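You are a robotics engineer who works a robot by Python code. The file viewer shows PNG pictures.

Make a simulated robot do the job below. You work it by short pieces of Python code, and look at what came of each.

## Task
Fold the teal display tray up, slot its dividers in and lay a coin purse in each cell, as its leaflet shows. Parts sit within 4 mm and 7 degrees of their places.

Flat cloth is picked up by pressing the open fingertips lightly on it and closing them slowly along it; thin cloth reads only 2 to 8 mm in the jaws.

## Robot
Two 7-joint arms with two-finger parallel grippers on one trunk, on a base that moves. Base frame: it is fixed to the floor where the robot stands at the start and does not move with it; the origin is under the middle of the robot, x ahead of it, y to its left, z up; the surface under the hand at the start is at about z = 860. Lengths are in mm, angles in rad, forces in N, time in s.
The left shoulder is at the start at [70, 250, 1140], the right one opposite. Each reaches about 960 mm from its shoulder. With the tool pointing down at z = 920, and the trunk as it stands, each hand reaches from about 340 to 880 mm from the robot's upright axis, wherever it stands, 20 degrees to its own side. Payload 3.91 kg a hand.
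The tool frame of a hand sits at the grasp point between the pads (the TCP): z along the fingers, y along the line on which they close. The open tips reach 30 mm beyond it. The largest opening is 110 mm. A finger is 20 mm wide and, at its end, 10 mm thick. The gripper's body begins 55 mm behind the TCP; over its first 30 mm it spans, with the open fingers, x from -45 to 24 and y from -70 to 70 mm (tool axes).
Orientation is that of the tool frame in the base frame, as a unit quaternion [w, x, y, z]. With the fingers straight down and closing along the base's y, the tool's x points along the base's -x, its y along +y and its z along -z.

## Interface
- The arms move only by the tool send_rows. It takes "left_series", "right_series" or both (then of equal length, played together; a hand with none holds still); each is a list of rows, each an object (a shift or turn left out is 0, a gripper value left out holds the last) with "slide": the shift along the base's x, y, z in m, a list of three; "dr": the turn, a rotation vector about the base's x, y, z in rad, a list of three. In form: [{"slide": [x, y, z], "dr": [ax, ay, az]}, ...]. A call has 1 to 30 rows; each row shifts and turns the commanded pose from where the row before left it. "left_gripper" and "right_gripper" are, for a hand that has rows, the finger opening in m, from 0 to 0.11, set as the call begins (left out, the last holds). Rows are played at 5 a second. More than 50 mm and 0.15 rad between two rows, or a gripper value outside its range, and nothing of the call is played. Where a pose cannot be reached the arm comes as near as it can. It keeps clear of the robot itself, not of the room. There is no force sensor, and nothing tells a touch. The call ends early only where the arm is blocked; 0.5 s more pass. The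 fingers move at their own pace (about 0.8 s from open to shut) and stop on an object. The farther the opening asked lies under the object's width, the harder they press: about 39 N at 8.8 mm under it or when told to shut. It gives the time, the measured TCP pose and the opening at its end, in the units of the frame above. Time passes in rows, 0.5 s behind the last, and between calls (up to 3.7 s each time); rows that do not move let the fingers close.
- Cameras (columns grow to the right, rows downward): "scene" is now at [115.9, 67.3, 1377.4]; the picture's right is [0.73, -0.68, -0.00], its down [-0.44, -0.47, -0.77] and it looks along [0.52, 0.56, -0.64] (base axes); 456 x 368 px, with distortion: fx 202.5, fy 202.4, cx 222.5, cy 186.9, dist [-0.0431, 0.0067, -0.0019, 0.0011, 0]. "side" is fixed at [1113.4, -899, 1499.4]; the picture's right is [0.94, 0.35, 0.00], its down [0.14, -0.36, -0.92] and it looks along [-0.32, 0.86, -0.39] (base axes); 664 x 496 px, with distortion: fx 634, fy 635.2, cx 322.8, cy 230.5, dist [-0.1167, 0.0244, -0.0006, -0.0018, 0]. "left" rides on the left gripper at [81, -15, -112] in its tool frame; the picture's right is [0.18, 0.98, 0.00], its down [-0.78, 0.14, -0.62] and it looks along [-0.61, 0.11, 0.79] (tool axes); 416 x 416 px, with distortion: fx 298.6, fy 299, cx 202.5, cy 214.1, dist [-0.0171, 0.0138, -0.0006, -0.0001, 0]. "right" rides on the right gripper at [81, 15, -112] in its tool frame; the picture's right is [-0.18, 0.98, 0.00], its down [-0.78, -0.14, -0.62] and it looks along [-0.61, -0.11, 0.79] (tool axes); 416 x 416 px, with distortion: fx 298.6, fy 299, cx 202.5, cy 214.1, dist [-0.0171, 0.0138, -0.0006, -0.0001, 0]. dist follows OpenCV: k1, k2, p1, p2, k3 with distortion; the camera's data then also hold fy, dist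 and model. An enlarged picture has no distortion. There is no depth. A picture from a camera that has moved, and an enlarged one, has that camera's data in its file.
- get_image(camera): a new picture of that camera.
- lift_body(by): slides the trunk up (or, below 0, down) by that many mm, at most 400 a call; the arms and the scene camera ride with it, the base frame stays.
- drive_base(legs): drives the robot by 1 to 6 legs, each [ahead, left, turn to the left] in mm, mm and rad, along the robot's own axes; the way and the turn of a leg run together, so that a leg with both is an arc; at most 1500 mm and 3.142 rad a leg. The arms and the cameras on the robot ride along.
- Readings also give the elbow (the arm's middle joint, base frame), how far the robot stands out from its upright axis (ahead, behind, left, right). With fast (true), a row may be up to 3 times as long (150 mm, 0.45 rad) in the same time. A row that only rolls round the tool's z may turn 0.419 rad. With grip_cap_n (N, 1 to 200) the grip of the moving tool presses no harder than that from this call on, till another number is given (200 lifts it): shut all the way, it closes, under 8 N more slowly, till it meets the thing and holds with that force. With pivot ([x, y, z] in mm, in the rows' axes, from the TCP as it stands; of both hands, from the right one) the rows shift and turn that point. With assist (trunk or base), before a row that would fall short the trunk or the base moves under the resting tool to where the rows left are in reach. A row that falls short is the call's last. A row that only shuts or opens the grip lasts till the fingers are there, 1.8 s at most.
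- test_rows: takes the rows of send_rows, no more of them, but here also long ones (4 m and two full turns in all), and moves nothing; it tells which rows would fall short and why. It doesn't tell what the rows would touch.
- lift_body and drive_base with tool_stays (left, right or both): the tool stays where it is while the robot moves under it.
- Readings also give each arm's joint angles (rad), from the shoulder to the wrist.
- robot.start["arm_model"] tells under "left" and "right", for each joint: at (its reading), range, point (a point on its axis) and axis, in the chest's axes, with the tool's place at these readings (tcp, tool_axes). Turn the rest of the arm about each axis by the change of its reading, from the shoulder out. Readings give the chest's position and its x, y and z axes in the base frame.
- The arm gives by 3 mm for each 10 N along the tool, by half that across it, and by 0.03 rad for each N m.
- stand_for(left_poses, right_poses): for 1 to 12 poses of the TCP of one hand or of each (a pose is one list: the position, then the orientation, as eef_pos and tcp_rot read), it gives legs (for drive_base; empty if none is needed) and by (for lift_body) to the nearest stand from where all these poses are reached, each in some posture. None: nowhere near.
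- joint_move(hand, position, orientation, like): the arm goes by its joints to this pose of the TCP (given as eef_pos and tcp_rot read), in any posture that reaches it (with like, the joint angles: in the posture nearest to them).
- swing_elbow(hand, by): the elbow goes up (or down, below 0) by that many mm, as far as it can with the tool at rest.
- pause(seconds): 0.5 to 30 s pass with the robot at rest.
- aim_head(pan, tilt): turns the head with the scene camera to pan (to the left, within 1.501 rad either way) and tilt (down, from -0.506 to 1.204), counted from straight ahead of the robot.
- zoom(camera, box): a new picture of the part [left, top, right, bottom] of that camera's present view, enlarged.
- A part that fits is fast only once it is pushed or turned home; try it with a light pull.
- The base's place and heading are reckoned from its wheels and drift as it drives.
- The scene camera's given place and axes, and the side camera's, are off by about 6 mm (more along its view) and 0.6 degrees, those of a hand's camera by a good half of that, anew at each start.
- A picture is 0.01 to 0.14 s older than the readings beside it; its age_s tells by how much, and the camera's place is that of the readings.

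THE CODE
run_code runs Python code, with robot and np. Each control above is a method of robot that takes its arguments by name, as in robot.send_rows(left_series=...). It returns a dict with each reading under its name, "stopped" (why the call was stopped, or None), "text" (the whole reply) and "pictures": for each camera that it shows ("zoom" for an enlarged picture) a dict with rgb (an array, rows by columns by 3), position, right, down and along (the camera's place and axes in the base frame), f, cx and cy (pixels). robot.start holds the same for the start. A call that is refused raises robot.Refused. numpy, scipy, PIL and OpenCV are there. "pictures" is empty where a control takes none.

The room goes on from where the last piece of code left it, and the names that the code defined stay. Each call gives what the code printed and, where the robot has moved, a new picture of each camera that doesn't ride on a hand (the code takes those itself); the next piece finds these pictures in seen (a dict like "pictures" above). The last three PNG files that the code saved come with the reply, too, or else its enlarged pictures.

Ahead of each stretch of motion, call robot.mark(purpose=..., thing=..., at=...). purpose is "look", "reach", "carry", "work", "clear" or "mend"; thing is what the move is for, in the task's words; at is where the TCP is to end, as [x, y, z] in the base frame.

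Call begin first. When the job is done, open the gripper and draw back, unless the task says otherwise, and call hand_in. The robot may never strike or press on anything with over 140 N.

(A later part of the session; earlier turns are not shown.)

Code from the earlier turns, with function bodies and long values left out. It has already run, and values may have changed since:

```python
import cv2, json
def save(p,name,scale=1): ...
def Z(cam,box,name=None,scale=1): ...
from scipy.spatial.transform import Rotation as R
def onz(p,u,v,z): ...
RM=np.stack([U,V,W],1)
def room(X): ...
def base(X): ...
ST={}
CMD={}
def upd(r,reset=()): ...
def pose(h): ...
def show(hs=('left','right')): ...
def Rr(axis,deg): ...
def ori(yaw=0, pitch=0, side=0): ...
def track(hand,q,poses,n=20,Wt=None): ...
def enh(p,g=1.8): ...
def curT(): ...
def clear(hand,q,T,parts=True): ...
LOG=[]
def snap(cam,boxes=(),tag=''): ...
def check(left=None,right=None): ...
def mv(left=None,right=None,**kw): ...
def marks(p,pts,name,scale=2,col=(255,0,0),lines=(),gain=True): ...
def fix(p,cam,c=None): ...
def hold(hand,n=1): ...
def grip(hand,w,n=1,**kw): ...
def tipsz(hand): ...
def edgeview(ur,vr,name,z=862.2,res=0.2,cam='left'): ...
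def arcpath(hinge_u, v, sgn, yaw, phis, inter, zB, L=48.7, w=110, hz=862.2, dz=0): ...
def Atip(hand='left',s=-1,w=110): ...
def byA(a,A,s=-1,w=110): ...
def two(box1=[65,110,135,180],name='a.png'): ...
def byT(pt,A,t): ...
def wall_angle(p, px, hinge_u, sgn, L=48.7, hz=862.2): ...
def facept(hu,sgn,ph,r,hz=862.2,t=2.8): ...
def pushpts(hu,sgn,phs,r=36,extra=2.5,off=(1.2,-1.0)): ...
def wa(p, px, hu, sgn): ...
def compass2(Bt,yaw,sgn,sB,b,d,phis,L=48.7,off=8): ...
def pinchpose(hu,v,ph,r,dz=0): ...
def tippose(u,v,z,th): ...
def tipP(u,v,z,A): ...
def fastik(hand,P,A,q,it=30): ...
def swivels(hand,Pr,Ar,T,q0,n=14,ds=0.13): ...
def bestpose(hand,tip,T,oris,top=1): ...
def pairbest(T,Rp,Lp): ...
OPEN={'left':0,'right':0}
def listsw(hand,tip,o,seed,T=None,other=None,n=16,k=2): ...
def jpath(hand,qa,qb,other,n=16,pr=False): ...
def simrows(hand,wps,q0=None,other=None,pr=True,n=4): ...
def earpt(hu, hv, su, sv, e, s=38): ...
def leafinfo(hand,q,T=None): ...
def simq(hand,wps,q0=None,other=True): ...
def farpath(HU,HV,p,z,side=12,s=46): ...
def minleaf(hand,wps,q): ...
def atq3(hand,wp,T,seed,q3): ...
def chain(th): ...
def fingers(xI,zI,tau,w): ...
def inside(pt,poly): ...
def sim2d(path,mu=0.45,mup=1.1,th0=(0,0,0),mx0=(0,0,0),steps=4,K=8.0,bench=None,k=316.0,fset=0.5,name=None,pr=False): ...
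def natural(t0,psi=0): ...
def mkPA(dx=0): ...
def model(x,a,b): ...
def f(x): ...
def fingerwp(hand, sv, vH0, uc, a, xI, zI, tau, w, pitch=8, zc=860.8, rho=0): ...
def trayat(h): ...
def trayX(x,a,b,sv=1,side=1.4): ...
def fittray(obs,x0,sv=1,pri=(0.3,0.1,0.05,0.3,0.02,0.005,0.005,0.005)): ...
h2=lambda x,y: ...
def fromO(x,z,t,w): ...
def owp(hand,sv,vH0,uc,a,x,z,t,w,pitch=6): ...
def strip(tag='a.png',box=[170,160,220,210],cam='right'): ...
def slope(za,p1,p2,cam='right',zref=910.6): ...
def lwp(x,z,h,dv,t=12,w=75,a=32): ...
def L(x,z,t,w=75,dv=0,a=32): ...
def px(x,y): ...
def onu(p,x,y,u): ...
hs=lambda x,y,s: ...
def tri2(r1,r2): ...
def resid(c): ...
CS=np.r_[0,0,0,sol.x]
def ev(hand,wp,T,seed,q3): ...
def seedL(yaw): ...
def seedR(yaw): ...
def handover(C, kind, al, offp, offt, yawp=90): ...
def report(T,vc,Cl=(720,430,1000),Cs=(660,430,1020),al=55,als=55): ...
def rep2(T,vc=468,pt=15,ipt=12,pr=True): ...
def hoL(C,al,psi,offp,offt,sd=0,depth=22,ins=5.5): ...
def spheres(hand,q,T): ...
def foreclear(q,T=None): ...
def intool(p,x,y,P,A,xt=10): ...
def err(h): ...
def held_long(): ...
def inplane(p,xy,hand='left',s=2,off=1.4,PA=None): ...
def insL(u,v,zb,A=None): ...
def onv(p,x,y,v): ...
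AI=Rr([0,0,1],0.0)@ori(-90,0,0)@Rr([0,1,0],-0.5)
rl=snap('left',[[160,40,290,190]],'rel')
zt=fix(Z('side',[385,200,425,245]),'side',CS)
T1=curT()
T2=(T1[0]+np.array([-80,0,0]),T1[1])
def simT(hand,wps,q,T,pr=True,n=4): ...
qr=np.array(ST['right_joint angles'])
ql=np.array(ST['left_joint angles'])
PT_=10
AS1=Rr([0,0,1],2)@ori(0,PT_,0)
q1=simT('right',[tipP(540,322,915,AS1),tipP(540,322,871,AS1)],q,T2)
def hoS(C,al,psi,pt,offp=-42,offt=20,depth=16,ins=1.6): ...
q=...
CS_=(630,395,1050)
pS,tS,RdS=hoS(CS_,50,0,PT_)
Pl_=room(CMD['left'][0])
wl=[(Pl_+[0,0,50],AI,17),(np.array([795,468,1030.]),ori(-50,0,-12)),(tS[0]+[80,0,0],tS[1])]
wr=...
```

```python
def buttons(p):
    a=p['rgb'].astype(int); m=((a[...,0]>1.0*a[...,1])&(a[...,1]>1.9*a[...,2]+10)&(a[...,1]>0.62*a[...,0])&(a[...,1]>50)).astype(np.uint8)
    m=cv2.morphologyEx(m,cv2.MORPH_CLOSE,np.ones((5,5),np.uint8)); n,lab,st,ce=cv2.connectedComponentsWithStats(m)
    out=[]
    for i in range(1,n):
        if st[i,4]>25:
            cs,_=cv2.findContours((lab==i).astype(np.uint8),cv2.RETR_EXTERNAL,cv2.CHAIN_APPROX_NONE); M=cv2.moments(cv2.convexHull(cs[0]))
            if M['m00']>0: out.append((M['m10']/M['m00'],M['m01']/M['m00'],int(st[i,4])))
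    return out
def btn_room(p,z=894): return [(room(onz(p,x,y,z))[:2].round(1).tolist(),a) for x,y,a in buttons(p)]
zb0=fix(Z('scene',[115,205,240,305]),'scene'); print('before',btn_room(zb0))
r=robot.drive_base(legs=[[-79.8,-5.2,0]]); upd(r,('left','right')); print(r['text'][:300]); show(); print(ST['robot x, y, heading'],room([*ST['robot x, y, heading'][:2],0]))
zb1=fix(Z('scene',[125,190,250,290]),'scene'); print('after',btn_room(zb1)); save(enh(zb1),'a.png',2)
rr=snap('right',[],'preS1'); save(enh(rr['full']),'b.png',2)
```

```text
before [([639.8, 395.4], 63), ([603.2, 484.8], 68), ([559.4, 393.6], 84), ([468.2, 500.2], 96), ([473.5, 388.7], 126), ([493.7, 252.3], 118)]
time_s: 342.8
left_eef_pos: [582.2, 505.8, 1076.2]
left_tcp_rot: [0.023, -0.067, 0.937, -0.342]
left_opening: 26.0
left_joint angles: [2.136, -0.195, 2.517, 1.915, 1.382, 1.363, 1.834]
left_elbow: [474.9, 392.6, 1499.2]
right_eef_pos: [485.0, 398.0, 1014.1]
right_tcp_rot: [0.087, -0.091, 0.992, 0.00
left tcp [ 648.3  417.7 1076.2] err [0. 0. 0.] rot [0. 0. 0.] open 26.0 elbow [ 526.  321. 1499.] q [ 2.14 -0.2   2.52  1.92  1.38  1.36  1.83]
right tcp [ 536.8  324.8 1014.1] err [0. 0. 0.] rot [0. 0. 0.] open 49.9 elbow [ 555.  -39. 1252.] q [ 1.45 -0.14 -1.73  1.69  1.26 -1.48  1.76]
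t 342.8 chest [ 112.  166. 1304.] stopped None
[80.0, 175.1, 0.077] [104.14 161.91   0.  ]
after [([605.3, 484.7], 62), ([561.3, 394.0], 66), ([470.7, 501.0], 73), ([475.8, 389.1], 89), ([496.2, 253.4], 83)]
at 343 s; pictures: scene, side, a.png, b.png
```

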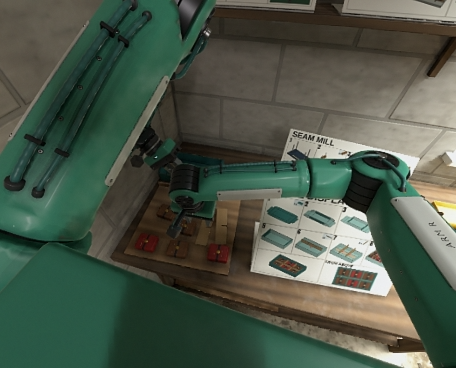

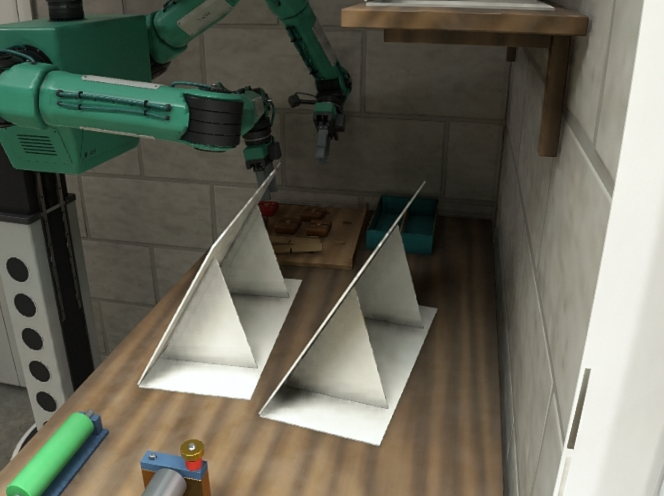

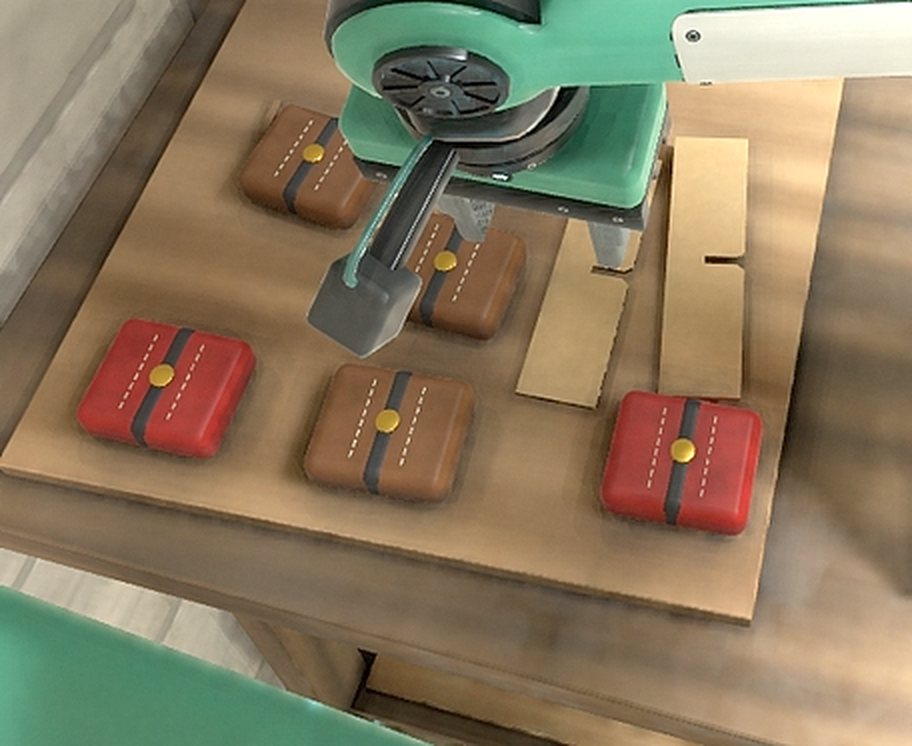

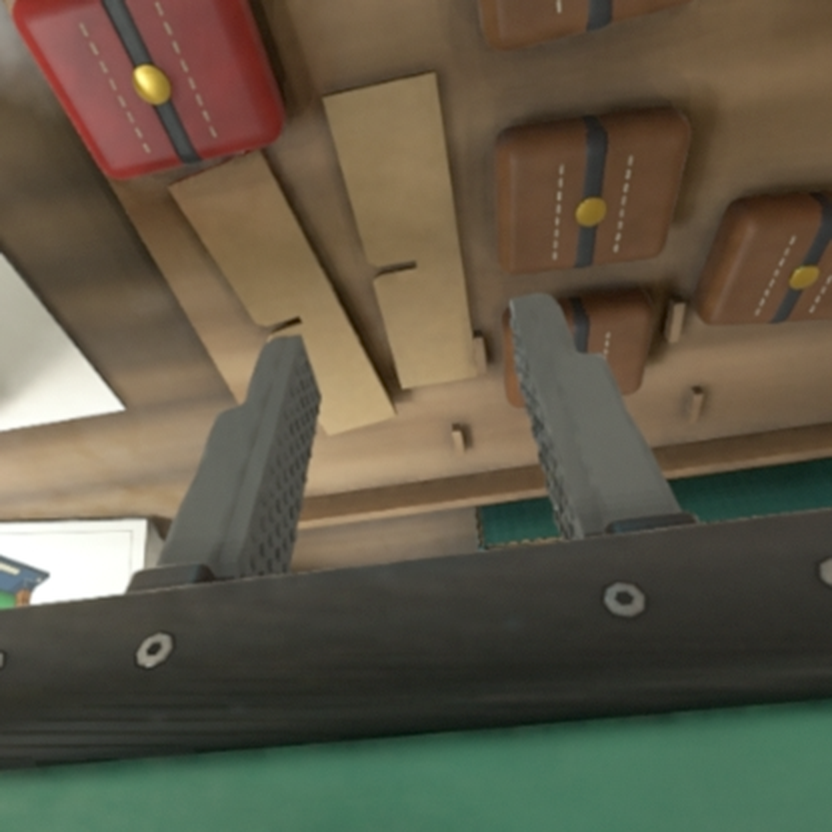

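```python
prf=fix(rr['full'],'right')
S1={k:room(onz(prf,*h2(*x),873.3)) for k,x in dict(nr=(323,98),nl=(435,72),fr=(401,389),fl=(477,377),slot=(416,264)).items()}
for k,x in S1.items(): print('S1',k,x.round(1))
S1s={k:room(onz(zb1,*h2(*x),873.3)) for k,x in dict(nr=(597,407),nl=(516,392),slot=(593,269)).items()}
for k,x in S1s.items(): print('S1 scene',k,x.round(1))
for k,x,z in (('nr',(168,186),875),('nl',(260,151),875),('fr',(326,435),883.4),('fl',(396,416),883.4),('slot',(300,320),879.3)): print('S2',k,room(onz(prf,*h2(*x),z)).round(1))
for k,x,z in (('nr',(740,397),875),('nl',(660,394),875),('fr',(747,139),883.4),('fl',(675,137),883.4),('slot',(706,259),879.3)): print('S2 scene',k,room(onz(zb1,*h2(*x),z)).round(1))
print(btn_room(prf))
```

```text
S1 nr [517.  301.8 873.3]
S1 nl [514.6 342.  873.3]
S1 fr [663.6 308.5 873.3]
S1 fl [661.5 349.2 873.3]
S1 slot [589.  326.  873.3]
S1 scene nr [515.6 301.3 873.3]
S1 scene nl [513.1 341.5 873.3]
S1 scene slot [587.  325.6 873.3]
S2 nr [538.3 235.2 875. ]
S2 nl [530.8 274.5 875. ]
S2 fr [681.9 263.8 883.4]
S2 fl [673.3 304.1 883.4]
S2 slot [606.1 269.6 879.3]
S2 scene nr [536.9 235.8 875. ]
S2 scene nl [528.8 273.5 875. ]
S2 scene fr [679.2 266.2 883.4]
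S2 scene fl [670.6 304.5 883.4]
S2 scene slot [603.8 269.9 879.3]
[([497.8, 252.7], 263), ([563.1, 394.1], 158), ([606.2, 485.7], 114)]
at 343 s; pictures: none, as the robot has not moved
```

```python
PT_=5; AS1=Rr([0,0,1],2.7)@ori(0,PT_,0)
wr=[tipP(543.5,322.3,900,AS1)]
simT('right',wr+[tipP(543.5,322.3,871,AS1)],np.array(ST['right_joint angles']),curT())
mv(right=wr,rg=48,step=30)
rr=snap('right',[[110,50,310,250]],'preS1'); save(enh(rr['zooms'][0]),'a.png',2)
```

```text
r [541. 322. 930.] [ 1.32 -0.14 -1.82  1.55  1.23 -1.37  1.65] el [ 545.  -39. 1201.] L1 44(3) L2 271(3) {'leaf': 44}
   r [541. 322. 901.] [ 1.28 -0.15 -1.85  1.51  1.2  -1.33  1.64] el [ 540.  -36. 1186.] L1 38(3) L2 268(3) {'leaf': 39}
right tcp [539.4 323.4 930.1] err [-1.5  1.3  0.2] rot [ 0.1 -0.3 -0.2] open 48.2 elbow [ 544.  -40. 1206.] q [ 1.32 -0.14 -1.82  1.56  1.22 -1.37  1.67]
t 344.6 chest [ 111.  167. 1304.] stopped None
at 345 s; pictures: scene, side, a.png
```

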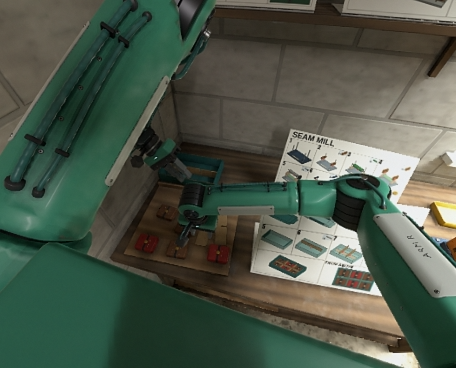

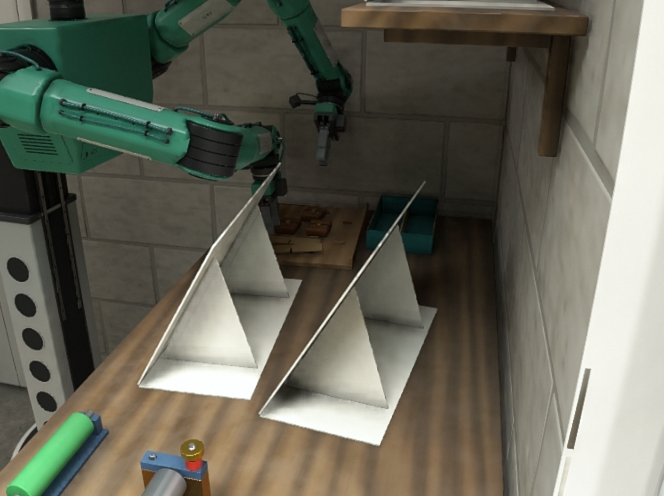

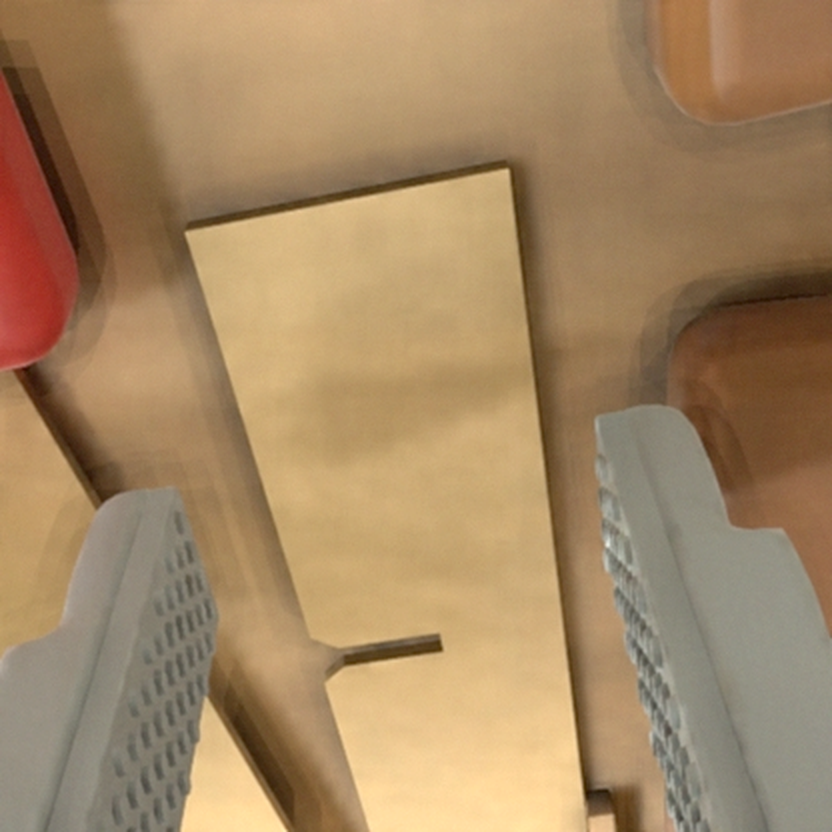

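```python
zf=fix(rr['zooms'][0],'right'); P,A=pose('right')
for k,x,z in (('nr',(185,233),873.3),('nl',(509,168),873.3),('r2',(311,638),873.3),('l2',(583,800),873.3),('slot',(441,643),873.3),('purse edge',(668,385),881),('purse edge',(668,385),885),('purse edge',(668,385),877),('S2 edge',(100,500),876)): print(k,room(onz(zf,*h2(*x),z)).round(1))
print(intool(zf,176,487,P,A).round(1),intool(zf,595,418,P,A).round(1),'tip',room(P+A@[0,0,30]).round(1))
```

```text
nr [516.  301.7 873.3]
nl [513.7 342.6 873.3]
r2 [585.2 305.4 873.3]
l2 [632.5 348.5 873.3]
slot [589.4 326.4 873.3]
purse edge [541.8 361.  881. ]
purse edge [539.4 360.2 885. ]
purse edge [544.3 361.8 877. ]
S2 edge [552.  280.3 876. ]
[ 10.  -23.4  24.8] [10.  25.4 25.1] tip [542.2 323.6 900.2]
at 345 s; pictures: none, as the robot has not moved
```

```python
for r_ in LOG[-12:]:
    if r_['cam'] in('left','right'):
        P,A=r_['pose']; p=r_['full']; print(r_['cam'],r_['tag'],(A.T@(p['position']-P)).round(1),(A.T@p['along']).round(3),(A.T@p['right']).round(3))
z=robot.get_image(camera='right'); print([k for k in z if k!='pictures']); print(z['text'][:600]); print(ST['right_eef_pos'])
```

```text
right pickL [  82.    13.8 -111.1] [-0.61 -0.11  0.79] [-0.18  0.98 -0.  ]
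right pickL [  80.2   13.2 -112. ] [-0.61 -0.11  0.79] [-0.17  0.98 -0.  ]
left ho [  80.3  -14.5 -110.2] [-0.61  0.11  0.79] [0.18 0.98 0.  ]
right ho [  81.6   13.1 -110.8] [-0.6  -0.11  0.79] [-0.18  0.98  0.  ]
left ho [  82.   -14.4 -110.1] [-0.61  0.11  0.79] [ 0.18  0.98 -0.  ]
left held [  80.3  -13.8 -111.2] [-0.6   0.11  0.79] [0.18 0.98 0.  ]
right held [  81.2   14.6 -110.2] [-0.61 -0.11  0.79] [-0.18  0.98  0.  ]
left hoverL [  80.8  -15.  -112.3] [-0.61  0.11  0.79] [ 0.18  0.98 -0.  ]
right hoverL [  80.3   13.5 -111.1] [-0.6  -0.11  0.79] [-0.18  0.98 -0.  ]
left rel [  81.7  -17.4 -111.3] [-0.6   0.11  0.79] [ 0.18  0.98 -0.  ]
right preS1 [  80.7   16.2 -112.1] [-0.6  -0.11  0.79] [-0.18  0.98  0.  ]
right preS1 [  79.1   16.1 -112. ] [-0.61 -0.11  0.79] [-0.18  0.98  0.  ]
['stopped', 'text', 'taken']
taken
[487.8, 397.0, 930.1]
at 345 s; pictures: none, as the robot has not moved
```

```python
def axes(p):
    M=np.stack([p['right'],p['down'],p['along']],1); u_,_,vt=np.linalg.svd(M); return u_@vt
MT={}
for h in ('left','right'):
    rs=[r_ for r_ in LOG if r_['cam']==h]
    ps=np.array([r_['pose'][1].T@(r_['full']['position']-r_['pose'][0]) for r_ in rs]); Rm=R.from_matrix([r_['pose'][1].T@axes(r_['full']) for r_ in rs])
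    MT[h]=(ps.mean(0),Rm.mean().as_matrix()); print(h,len(rs),ps.mean(0).round(2),ps.std(0).round(2),np.degrees((Rm*Rm.mean().inv()).as_rotvec().std(0)).round(2))
def rel(rec):
    h=rec['cam']; P,A=rec['pose']; t,Rm=MT[h]; Mf=axes(rec['full'])
    A2=Mf@Rm.T; Am=R.from_matrix([A,A2]).mean().as_matrix(); Pm=(P+rec['full']['position']-Am@t)/2
    out=[]
    for p in [rec['full']]+rec['zooms']:
        q=dict(p); M=Am@Rm@Mf.T@axes(p); q['position']=Pm+Am@t; q['right'],q['down'],q['along']=M.T; out.append(fix(q,h))
    return out,Pm,Am
vs,Pm,Am=rel(rr); zf=vs[1]
print(intool(zf,176,487,Pm,Am).round(1),intool(zf,595,418,Pm,Am).round(1),'tip',room(Pm+Am@[0,0,30]).round(1))
r0=[r_ for r_ in LOG if r_['tag']=='pickL'][1]; v0,P0,A0=rel(r0); print(intool(v0[1],233,389,P0,A0).round(1),intool(v0[1],624,323,P0,A0).round(1))
for k,x,z in (('nr',(185,233),873.3),('nl',(509,168),873.3),('r2',(311,638),873.3),('l2',(583,800),873.3),('slot',(441,643),873.3),('purse edge',(668,385),881)):
    X=onz(zf,*h2(*x),z); print(k,room(X).round(1),(Am.T@(X-Pm)).round(1))
```

```text
left 39 [  81.11  -15.27 -111.16] [0.98 1.02 0.79] [0.08 0.08 0.07]
right 38 [  80.23   15.06 -111.52] [0.77 0.91 0.72] [0.09 0.08 0.08]
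[ 10.  -24.8  27.7] [10.  24.9 27.7] tip [542.7 324.  900.5]
[ 10.  -18.4  27.9] [10.  18.7 28.2]
nr [515.3 301.6 873.3] [ 30.8 -21.2  54.5]
nl [513.  342.4 873.3] [31.2 19.7 54.4]
r2 [584.3 305.2 873.3] [-38.  -20.6  60.9]
l2 [631.6 348.2 873.3] [-86.9  20.3  65.4]
slot [588.6 326.1 873.3] [-43.2   0.1  61.3]
purse edge [541.1 360.7 881. ] [ 1.8 36.7 49.4]
at 345 s; pictures: none, as the robot has not moved
```

```python
mv(right=[tipP(543.5,320.8,884,AS1)],step=8)
if err('right')[2]<3:
    mv(right=[tipP(543.5,320.8,869.8,AS1)],step=5)
    if err('right')[2]<5: grip('right',34.5,1)
rr=snap('right',[[110,50,310,250]],'pickS1'); save(enh(rr['zooms'][0]),'a.png',2)
```

```text
right tcp [538.9 320.9 915.1] err [-2.   0.2  1.2] rot [ 0.1 -0.3 -0.2] open 48.2 elbow [ 542.  -40. 1191.] q [ 1.3  -0.14 -1.84  1.55  1.2  -1.36  1.67]
t 345.6 chest [ 111.  167. 1304.] stopped None
right tcp [538.5 320.7 902.8] err [-2.4  0.1  3.1] rot [-0.  -0.2 -0.1] open 47.9 elbow [ 539.  -38. 1184.] q [ 1.28 -0.14 -1.85  1.53  1.18 -1.34  1.66]
t 346.6 chest [ 110.  166. 1306.] stopped None
right tcp [538.6 320.6 902.8] err [-2.3 -0.1  3.1] rot [-0.  -0.1 -0.1] open 39.0 elbow [ 539.  -38. 1184.] q [ 1.28 -0.14 -1.85  1.53  1.19 -1.34  1.66]
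t 347.2 chest [ 110.  166. 1306.] stopped None
at 347 s; pictures: scene, side, a.png
```

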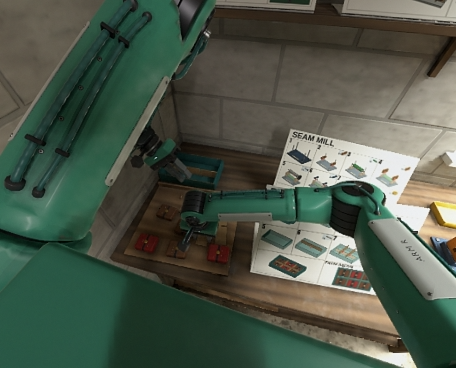

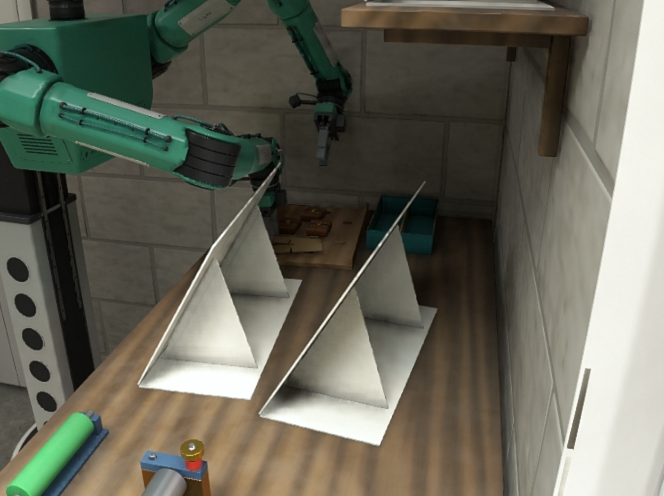

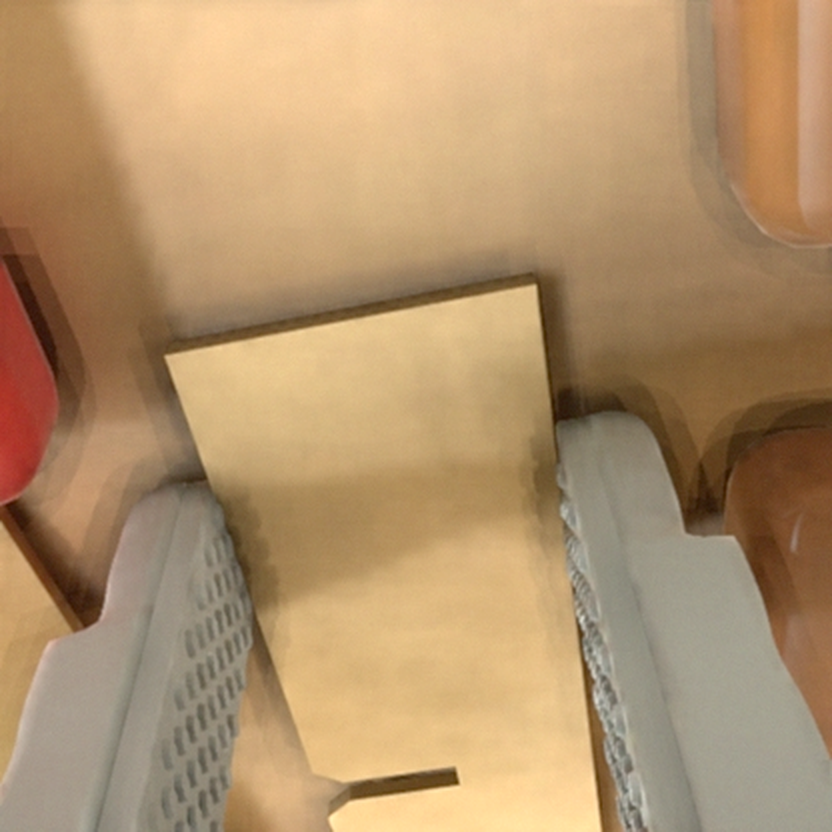

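```python
pS,tS,RdS=hoS(CS_,50,0,PT_,offp=-47,ins=0.5)
robot.mark(purpose='carry',thing='first short divider',at=list(base(pS[0])))
mv(right=[tipP(544,321,905,AS1)],step=12)
rr2=snap('right',[[110,50,310,250]],'liftS1'); save(enh(rr2['zooms'][0]),'a.png',2)
q=simT('right',[(np.array([560,330,990.]),ori(0,PT_,22)),(pS[0]-RdS[:,1]*40,pS[1]),pS],np.array(ST['right_joint angles']),curT())
print(tS[0].round(1),room(pose('left')[0]).round(1))
```

```text
right tcp [539.4 321.  935.2] err [-2.   0.1  0.3] rot [-0.1 -0.1 -0.1] open 39.0 elbow [ 544.  -42. 1206.] q [ 1.33 -0.13 -1.81  1.58  1.23 -1.38  1.68]
t 348.4 chest [ 111.  166. 1303.] stopped None
   r [560. 330. 990.] [ 1.3   0.04 -1.67  1.71  1.17 -1.13  1.68] el [ 546. -110. 1196.] L1 42(3) L2 258(3) {'leaf': 42}
   r [ 580.  347. 1038.] [ 1.17  0.19 -1.53  1.78  1.12 -0.74  1.57] el [ 522. -166. 1150.] L1 31(8) L2 248(3) {'leaf': 32}
   r [ 580.  372. 1069.] [ 1.21  0.12 -1.5   1.75  1.14 -0.79  1.61] el [ 533. -141. 1165.] L1 37(3) L2 250(3) {'leaf': 34}
[ 650.   416.9 1076. ] [ 648.1  418.1 1077.2]
at 348 s; pictures: scene, side, a.png
```

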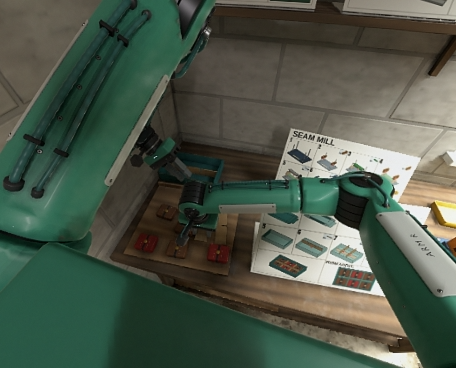

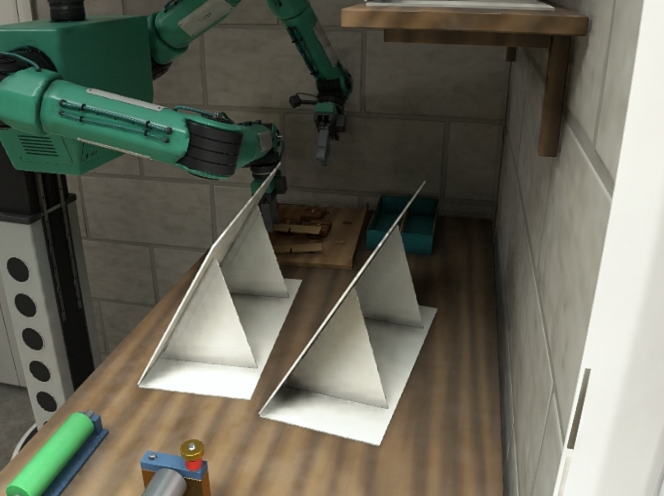

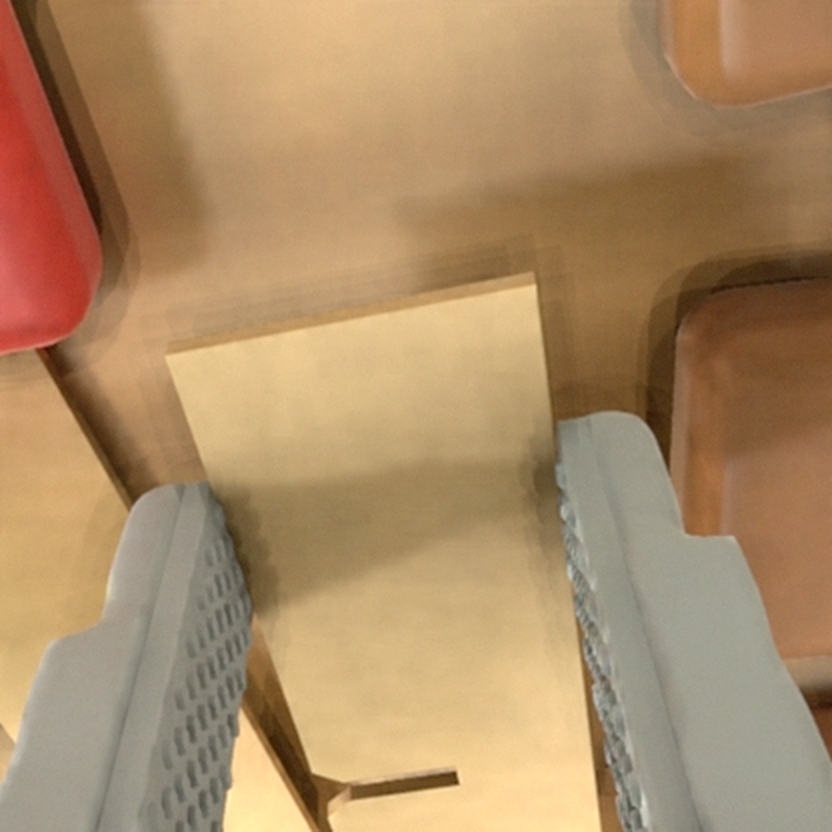

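```python
AS2=Rr([0,0,1],11.5)@ori(0,5,0)
qr=np.array(ST['right_joint angles']); T2=curT()
path=[(np.array([560,330,990.]),ori(0,PT_,22)),(pS[0]-RdS[:,1]*40,pS[1]),pS,(pS[0]-pS[1][:,2]*25,pS[1]),(np.array([560,300,1030.]),ori(5,5,20)),tipP(561,261,905,AS2),tipP(561,261,872,AS2)]
simT('right',path,qr,T2)
x=ev('right',(room(CMD['right'][0]),AS1),T2,qr,-2.03); print(x[1].round(2),x[2][3,:3].round())
simT('right',path,x[1],T2)
```

```text
r [560. 330. 990.] [ 1.3   0.04 -1.67  1.71  1.17 -1.13  1.68] el [ 546. -110. 1196.] L1 42(3) L2 258(3) {'leaf': 42}
   r [ 580.  347. 1038.] [ 1.17  0.19 -1.53  1.78  1.12 -0.74  1.57] el [ 522. -166. 1150.] L1 31(8) L2 248(3) {'leaf': 32}
   r [ 580.  372. 1069.] [ 1.21  0.12 -1.5   1.75  1.14 -0.79  1.61] el [ 533. -141. 1165.] L1 37(3) L2 250(3) {'leaf': 34}
   r [ 578.  353. 1085.] [ 1.23  0.17 -1.48  1.81  1.16 -0.81  1.62] el [ 533. -159. 1173.] L1 42(3) L2 251(3) {'leaf': 39}
   r [ 560.  300. 1030.] [ 1.4   0.1  -1.65  1.8   1.26 -1.18  1.6 ] el [ 552. -134. 1232.] L1 57(12) L2 266(3) {'leaf': 46}
   r [558. 260. 935.] [ 1.38  0.01 -1.85  1.68  1.25 -1.31  1.48] el [ 552. -100. 1220.] L1 37(21) L2 229(35) {'leaf': 37}
   r [558. 260. 902.] [ 1.33  0.   -1.88  1.63  1.21 -1.27  1.47] el [ 548.  -96. 1202.] L1 29(8) L2 222(11) {'leaf': 30}
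[ 1.57 -0.22 -2.05  1.56  1.48 -1.11  1.71] [ 553.   -8. 1293.]
   r [560. 330. 990.] [ 1.57 -0.02 -1.93  1.71  1.35 -0.85  1.79] el [ 561.  -87. 1296.] L1 64(8) L2 279(11) {}
   r [ 580.  347. 1038.] [ 1.45  0.16 -1.82  1.78  1.17 -0.48  1.78] el [ 551. -158. 1248.] L1 36(9) L2 271(12) {'leaf': 36}
   r [ 580.  372. 1069.] [ 1.49  0.1  -1.78  1.75  1.22 -0.51  1.8 ] el [ 557. -135. 1266.] L1 57(8) L2 279(3) {'leaf': 42}
   r [ 578.  353. 1085.] [ 1.52  0.15 -1.77  1.81  1.24 -0.52  1.8 ] el [ 555. -155. 1278.] L1 67(9) L2 284(3) {}
   r [ 560.  300. 1030.] [ 1.68  0.04 -1.93  1.8   1.44 -0.87  1.68] el [ 559. -110. 1341.] L1 57(12) L2 283(11) {}
   r [558. 260. 935.] [ 1.63 -0.09 -2.11  1.68  1.47 -1.02  1.54] el [ 560.  -60. 1315.] L1 37(21) L2 229(35) {'leaf': 37}
   r [558. 260. 902.] [ 1.57 -0.11 -2.15  1.63  1.43 -0.99  1.55] el [ 559.  -53. 1293.] L1 36(22) L2 222(11) {'leaf': 37}
at 348 s; pictures: none, as the robot has not moved
```

```python
pre=(pS[0]-RdS[:,1]*32+[0,-1,0],pS[1])
wr=[(np.array([560,332,995.]),ori(0,PT_,22)),pre]
OPEN['right']=40; check(None,wr)
mv(right=wr,step=30,rstep=0.12)
rl=snap('left',[[110,20,310,220]],'hoS'); rr=snap('right',[[110,50,310,250]],'hoS')
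def held_short(rec,pt,offp,ins):
    _,P,A=rel(rec); P=room(P); A=RM.T@A
    Rd=A@ori(0,pt,0).T; e,w_,n=Rd.T
    return P+A[:,2]*30-e*offp+n*ins,Rd
Cd,Rd=held_short(rr,PT_,-47,0.5); e,w_,n=Rd.T
vs,Pl,Al=rel(rl)
lines=[base(np.array([Cd+w_*20+n*s*1.4+e*t for t in np.linspace(-73.5,73.5,20)])) for s in(-1,1)]
marks(vs[0],[],'a.png',2,lines=lines); marks(vs[1],[],'b.png',2,lines=lines)
print('divider in left tool',(Al.T@(base(Cd)-Pl)).round(1), np.degrees(R.from_matrix((RM@Rd@ori(0,0,-90)).T@Al).as_rotvec()).round(2))
```

```text
right q_end [ 1.18  0.17 -1.52  1.77  1.12 -0.76  1.58] {'leaf': 34}
arm-arm 46
right tcp [ 577.4  349.  1044.8] err [-3.  -1.9  0.4] rot [-0.1  0.1 -0.1] open 39.0 elbow [ 522. -162. 1152.] q [ 1.17  0.18 -1.52  1.79  1.1  -0.77  1.6 ]
t 351.2 chest [ 111.  165. 1304.] stopped None
divider in left tool [20.3 -2.1 68.6] [ 0.01 -0.05 -0.  ]
at 351 s; pictures: scene, side, a.png, b.png
```

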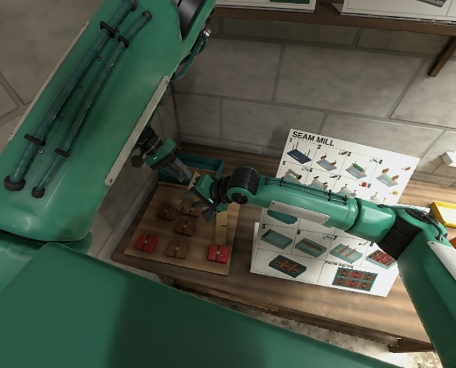

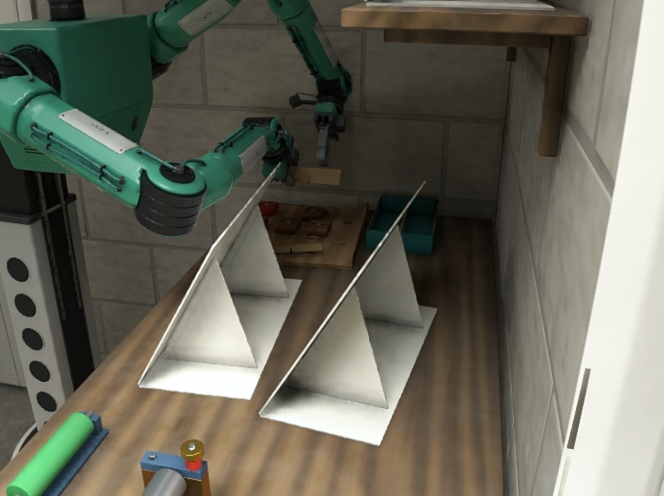

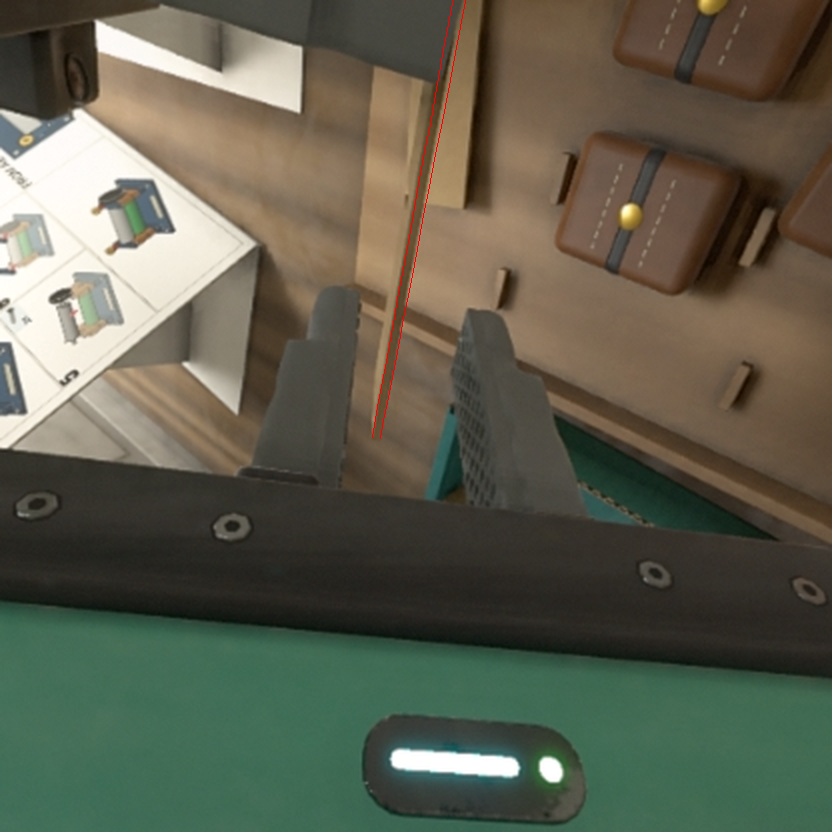

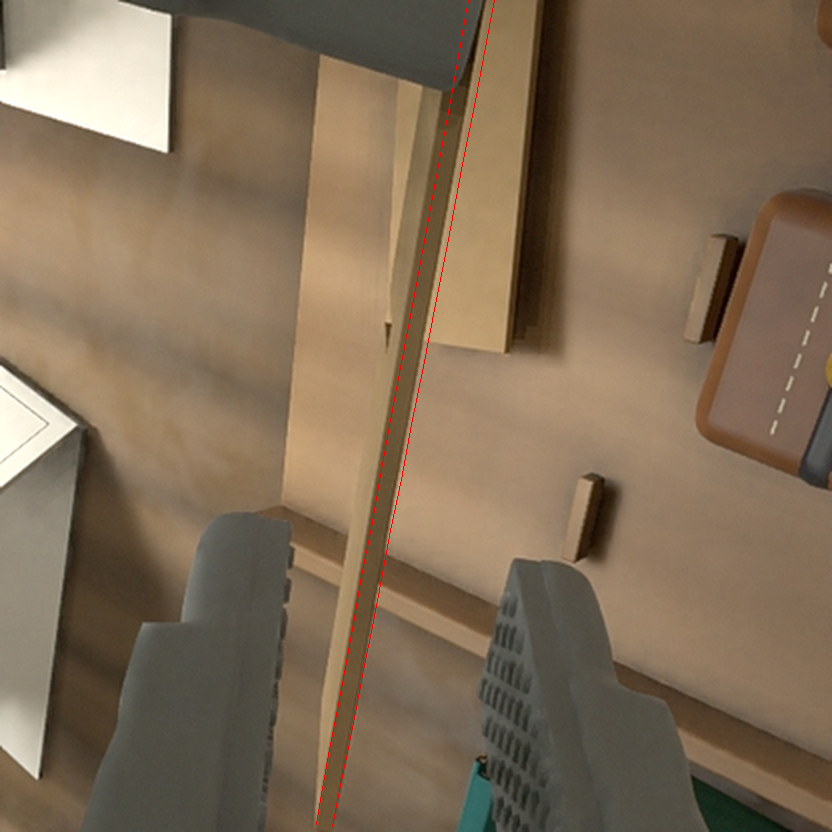

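```python
Pc,Ac=CMD['right']; tgt=(room(Pc+Al@np.array([-0.3,2.5,-39.6])),RM.T@Ac)
check(None,[tgt])
mv(right=[tgt],step=14)
rl=snap('left',[[110,20,310,220]],'hoS'); rr=snap('right',[[110,50,310,250]],'hoS')
Cd,Rd=held_short(rr,PT_,-47,0.5); vs,Pl,Al=rel(rl); d_=Al.T@(base(Cd)-Pl); print('divider in left tool',d_.round(1))
if abs(d_[1])<3 and abs(d_[2]-29)<4:
    grip('left',0,1); grip('right',52,1)
rl=snap('left',[[110,20,310,220],[170,0,330,100]],'heldS'); save(enh(rl['zooms'][0]),'a.png',2)
rr=snap('right',[[110,80,290,260]],'heldS'); save(enh(rr['zooms'][0]),'b.png',2)
zt=Z('side',[280,135,355,190]); save(enh(zt),'c.png',1.6)
```

```text
right q_end [ 1.21  0.1  -1.49  1.74  1.14 -0.8   1.61] {'leaf': 37}
arm-arm 35
right tcp [ 577.3  378.6 1074. ] err [-3.4  0.3  0.9] rot [-0.1  0.1 -0.1] open 39.0 elbow [ 533. -134. 1164.] q [ 1.21  0.1  -1.49  1.76  1.11 -0.81  1.63]
t 352.4 chest [ 111.  166. 1304.] stopped None
divider in left tool [20.4  1.3 28.1]
left tcp [ 647.9  418.1 1076. ] err [-0.4  0.5 -0.2] rot [-0.  -0.1  0. ] open 2.1 elbow [ 529.  322. 1501.] q [ 2.14 -0.19  2.52  1.92  1.38  1.36  1.83]
t 352.9 chest [ 111.  166. 1304.] stopped None
right tcp [ 577.7  378.6 1074. ] err [-3.1  0.3  0.9] rot [-0.1  0.2  0. ] open 52.1 elbow [ 533. -134. 1165.] q [ 1.21  0.1  -1.49  1.76  1.12 -0.81  1.63]
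t 353.5 chest [ 111.  166. 1304.] stopped None
at 354 s; pictures: scene, side, a.png, b.png, c.png
```

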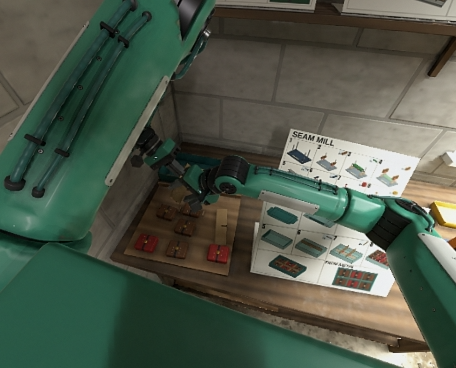

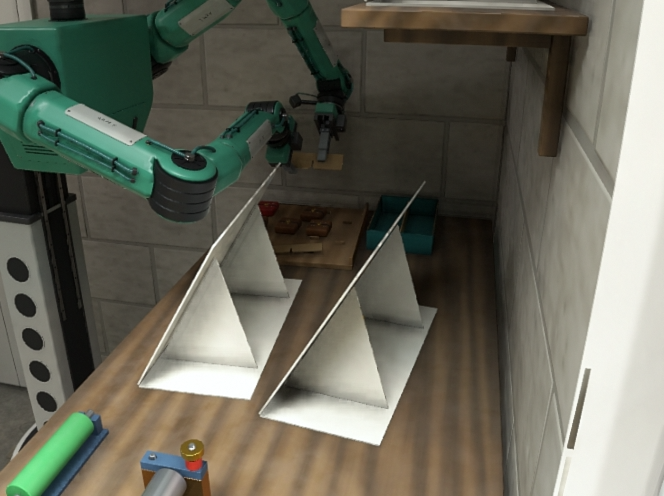

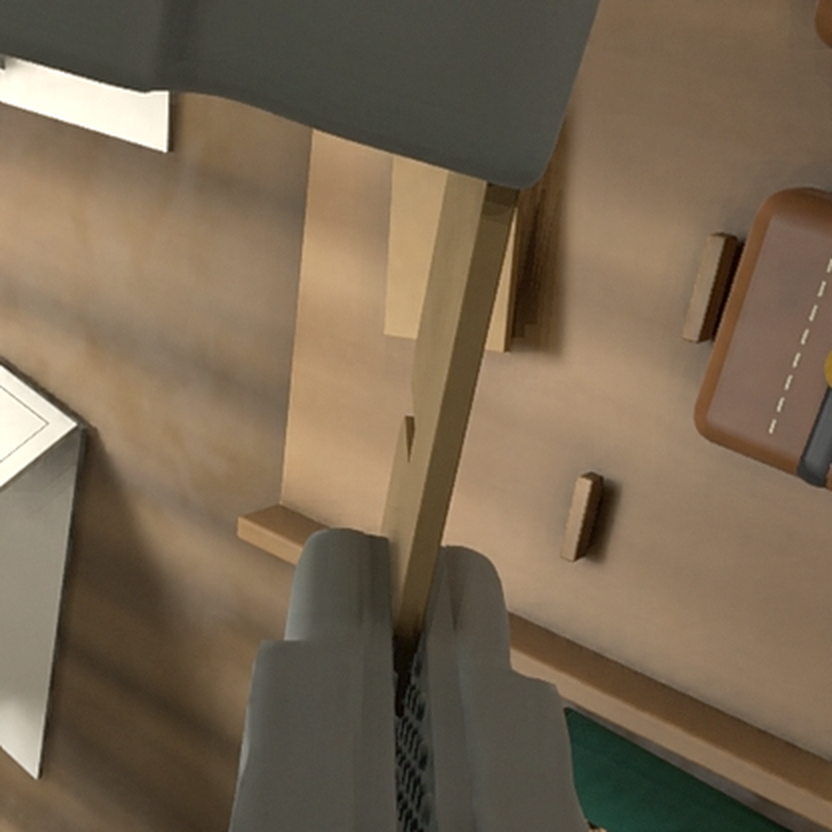

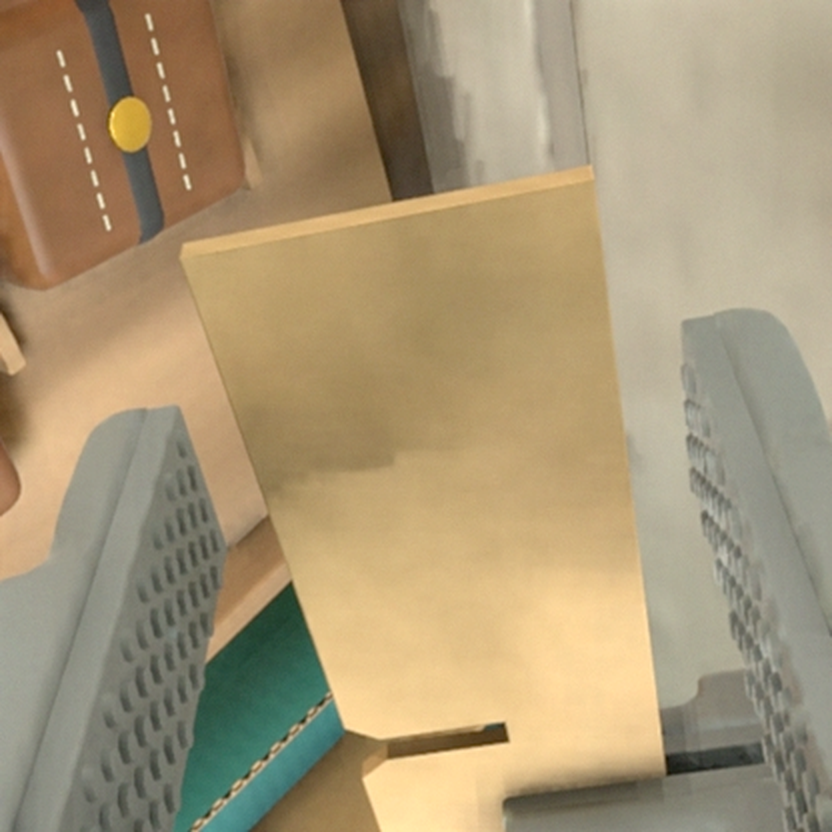

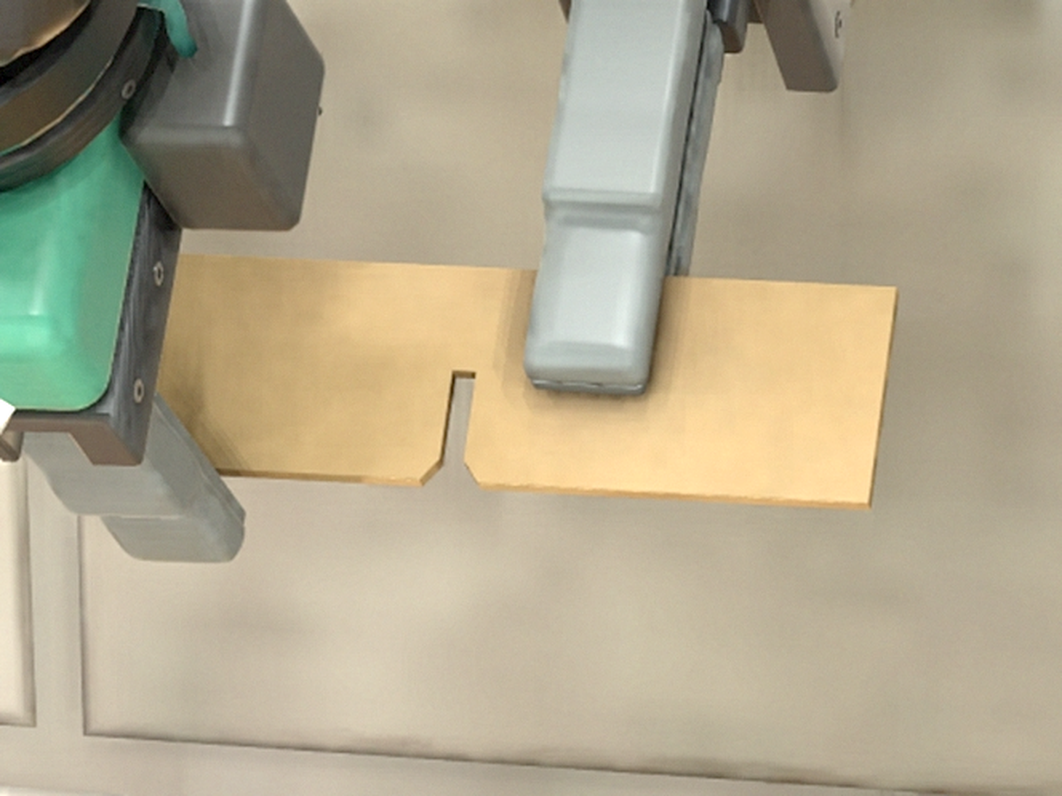

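```python
ztf=fix(zt,'side',CS); _,Pl,Al=rel(rl)
D={k:inplane(ztf,x,s=1.6,PA=(Pl,Al)) for k,x in dict(t1=(533,389),t2=(645,394),slot=(464,371),top1=(185,254),top2=(896,287),bot1=(225,469),bot2=(869,502)).items()}
b=(D['t1']+D['t2'])/2-np.array([0,-1.4,30])
for k,x in D.items(): print(k,(x-b).round(1))
print('bias',b.round(1))
vr,_,_=rel(rr)
for k,x in (('end bot',(181,259)),('end top',(595,180)),('slot',(508,732)),('top',(665,770)),('bot',(345,730))): print('R',k,inplane(vr[1],x,PA=(Pl,Al)).round(1))
XS=20.5; IPT=0
def insS(u,v,zb,A,xs,zs): return byT([u,v,zb],A,[xs,0,zs])
AJ=ori(0,0,0)
ql=np.array(ST['left_joint angles']); qr=np.array(ST['right_joint angles'])
Pl_=room(CMD['left'][0]); Al_=RM.T@CMD['left'][1]; Pr_=room(CMD['right'][0]); Ar_=RM.T@CMD['right'][1]
for vv in (428.6,509):
    wl=[(Pl_,Al_),(np.array([770,(vv+Pl_[1])/2+8,1030.]),ori(0,0,-18)),insS(851,vv,915,AJ,XS,49),insS(851,vv,862,AJ,XS,49)]
    simT('left',wl,ql,curT())
```

```text
t1 [ 9.8 -1.4 30.2]
t2 [-9.8 -1.4 29.8]
slot [22.4 -1.4 27.6]
top1 [75.1 -1.4  8.9]
top2 [-50.7  -1.4   7.1]
bot1 [61.7 -1.4 48.7]
bot2 [-51.3  -1.4  47.1]
bias [ 1.6  0.  -0.9]
R end bot [94.4 -1.4 49.1]
R end top [95.  -1.4  8.6]
R slot [20.4 -1.4 27.3]
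R top [ 8.6 -1.4  7.4]
R bot [25.  -1.4 48.3]
   l [ 648.  418. 1076.] [ 2.13 -0.19  2.52  1.9   1.38  1.36  1.84] el [ 533.  323. 1499.] L1 235(35) L2 344(35) {'side': 30}
   l [ 770.  431. 1030.] [ 1.93 -0.3   2.4   1.5   1.32  1.17  2.2 ] el [ 552.  280. 1425.] L1 261(6) L2 303(35) {'side': 41}
   l [872. 429. 964.] [ 1.64 -0.3   2.22  1.    1.14  1.09  2.63] el [ 573.  283. 1317.] L1 169(3) L2 259(21) {}
   l [872. 429. 911.] [ 1.54 -0.26  2.23  0.91  1.15  1.04  2.66] el [ 576.  295. 1281.] L1 149(3) L2 257(21) {}
   l [ 648.  418. 1076.] [ 2.13 -0.19  2.52  1.9   1.38  1.36  1.84] el [ 533.  323. 1499.] L1 235(35) L2 344(35) {'side': 30}
   l [ 770.  471. 1030.] [ 1.91 -0.23  2.37  1.48  1.3   1.19  2.16] el [ 562.  307. 1421.] L1 271(3) L2 342(11) {'side': 31}
   l [872. 509. 964.] [ 1.62 -0.17  2.19  0.96  1.15  1.11  2.53] el [ 586.  333. 1311.] L1 194(3) L2 340(21) {'side': 39}
   l [872. 509. 911.] [ 1.52 -0.14  2.2   0.87  1.16  1.06  2.56] el [ 587.  346. 1274.] L1 179(3) L2 337(21) {'side': 39}
at 354 s; pictures: none, as the robot has not moved
```

```python
XS,ZS=21.5,48.1; AJ=ori(0,-0.8,0)
AS2=Rr([0,0,1],11.5)@ori(0,8,0)
wl=[(Pl_,Al_),(np.array([765,432,1035.]),ori(0,0,-20)),insS(851.5,429,916,AJ,XS,ZS)]
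wr=[(Pr_-Ar_[:,2]*22,Ar_),(np.array([562,305,1035.]),ori(5,6,22)),tipP(563,260,905,AS2)]
OPEN['left']=3; OPEN['right']=54
check(wl,wr)
robot.mark(purpose='carry',thing='first short divider',at=list(base(insS(851.5,429,862,AJ,XS,ZS)[0])))
mv(left=wl,right=wr,step=35,rstep=0.13)
rl=snap('left',[[120,20,300,200]],'hoverS'); save(enh(rl['full']),'a.png',2)
zt=Z('side',[360,175,445,260]); save(enh(zt),'b.png',1.8)
zsc=Z('scene',[160,140,235,200]); save(enh(zsc),'c.png',2)
```

```text
left q_end [ 1.63 -0.29  2.21  0.97  1.13  1.11  2.65] {'side': 30}
right q_end [ 1.37  0.02 -1.85  1.7   1.18 -1.31  1.51] {'leaf': 35}
arm-arm 41
left tcp [873.6 428.7 964.8] err [-0.1 -0.3  1. ] rot [ 0.2 -0.2 -0.3] open 2.1 elbow [ 568.  280. 1317.] q [ 1.64 -0.3   2.21  1.    1.14  1.1   2.63]
right tcp [558.4 260.3 936.2] err [-0.5  1.1  1.5] rot [-0.1 -0.  -0.3] open 52.1 elbow [ 553. -104. 1221.] q [ 1.38  0.02 -1.85  1.72  1.18 -1.32  1.53]
t 356.5 chest [ 112.  166. 1303.] stopped None
at 357 s; pictures: scene, side, a.png, b.png, c.png
```

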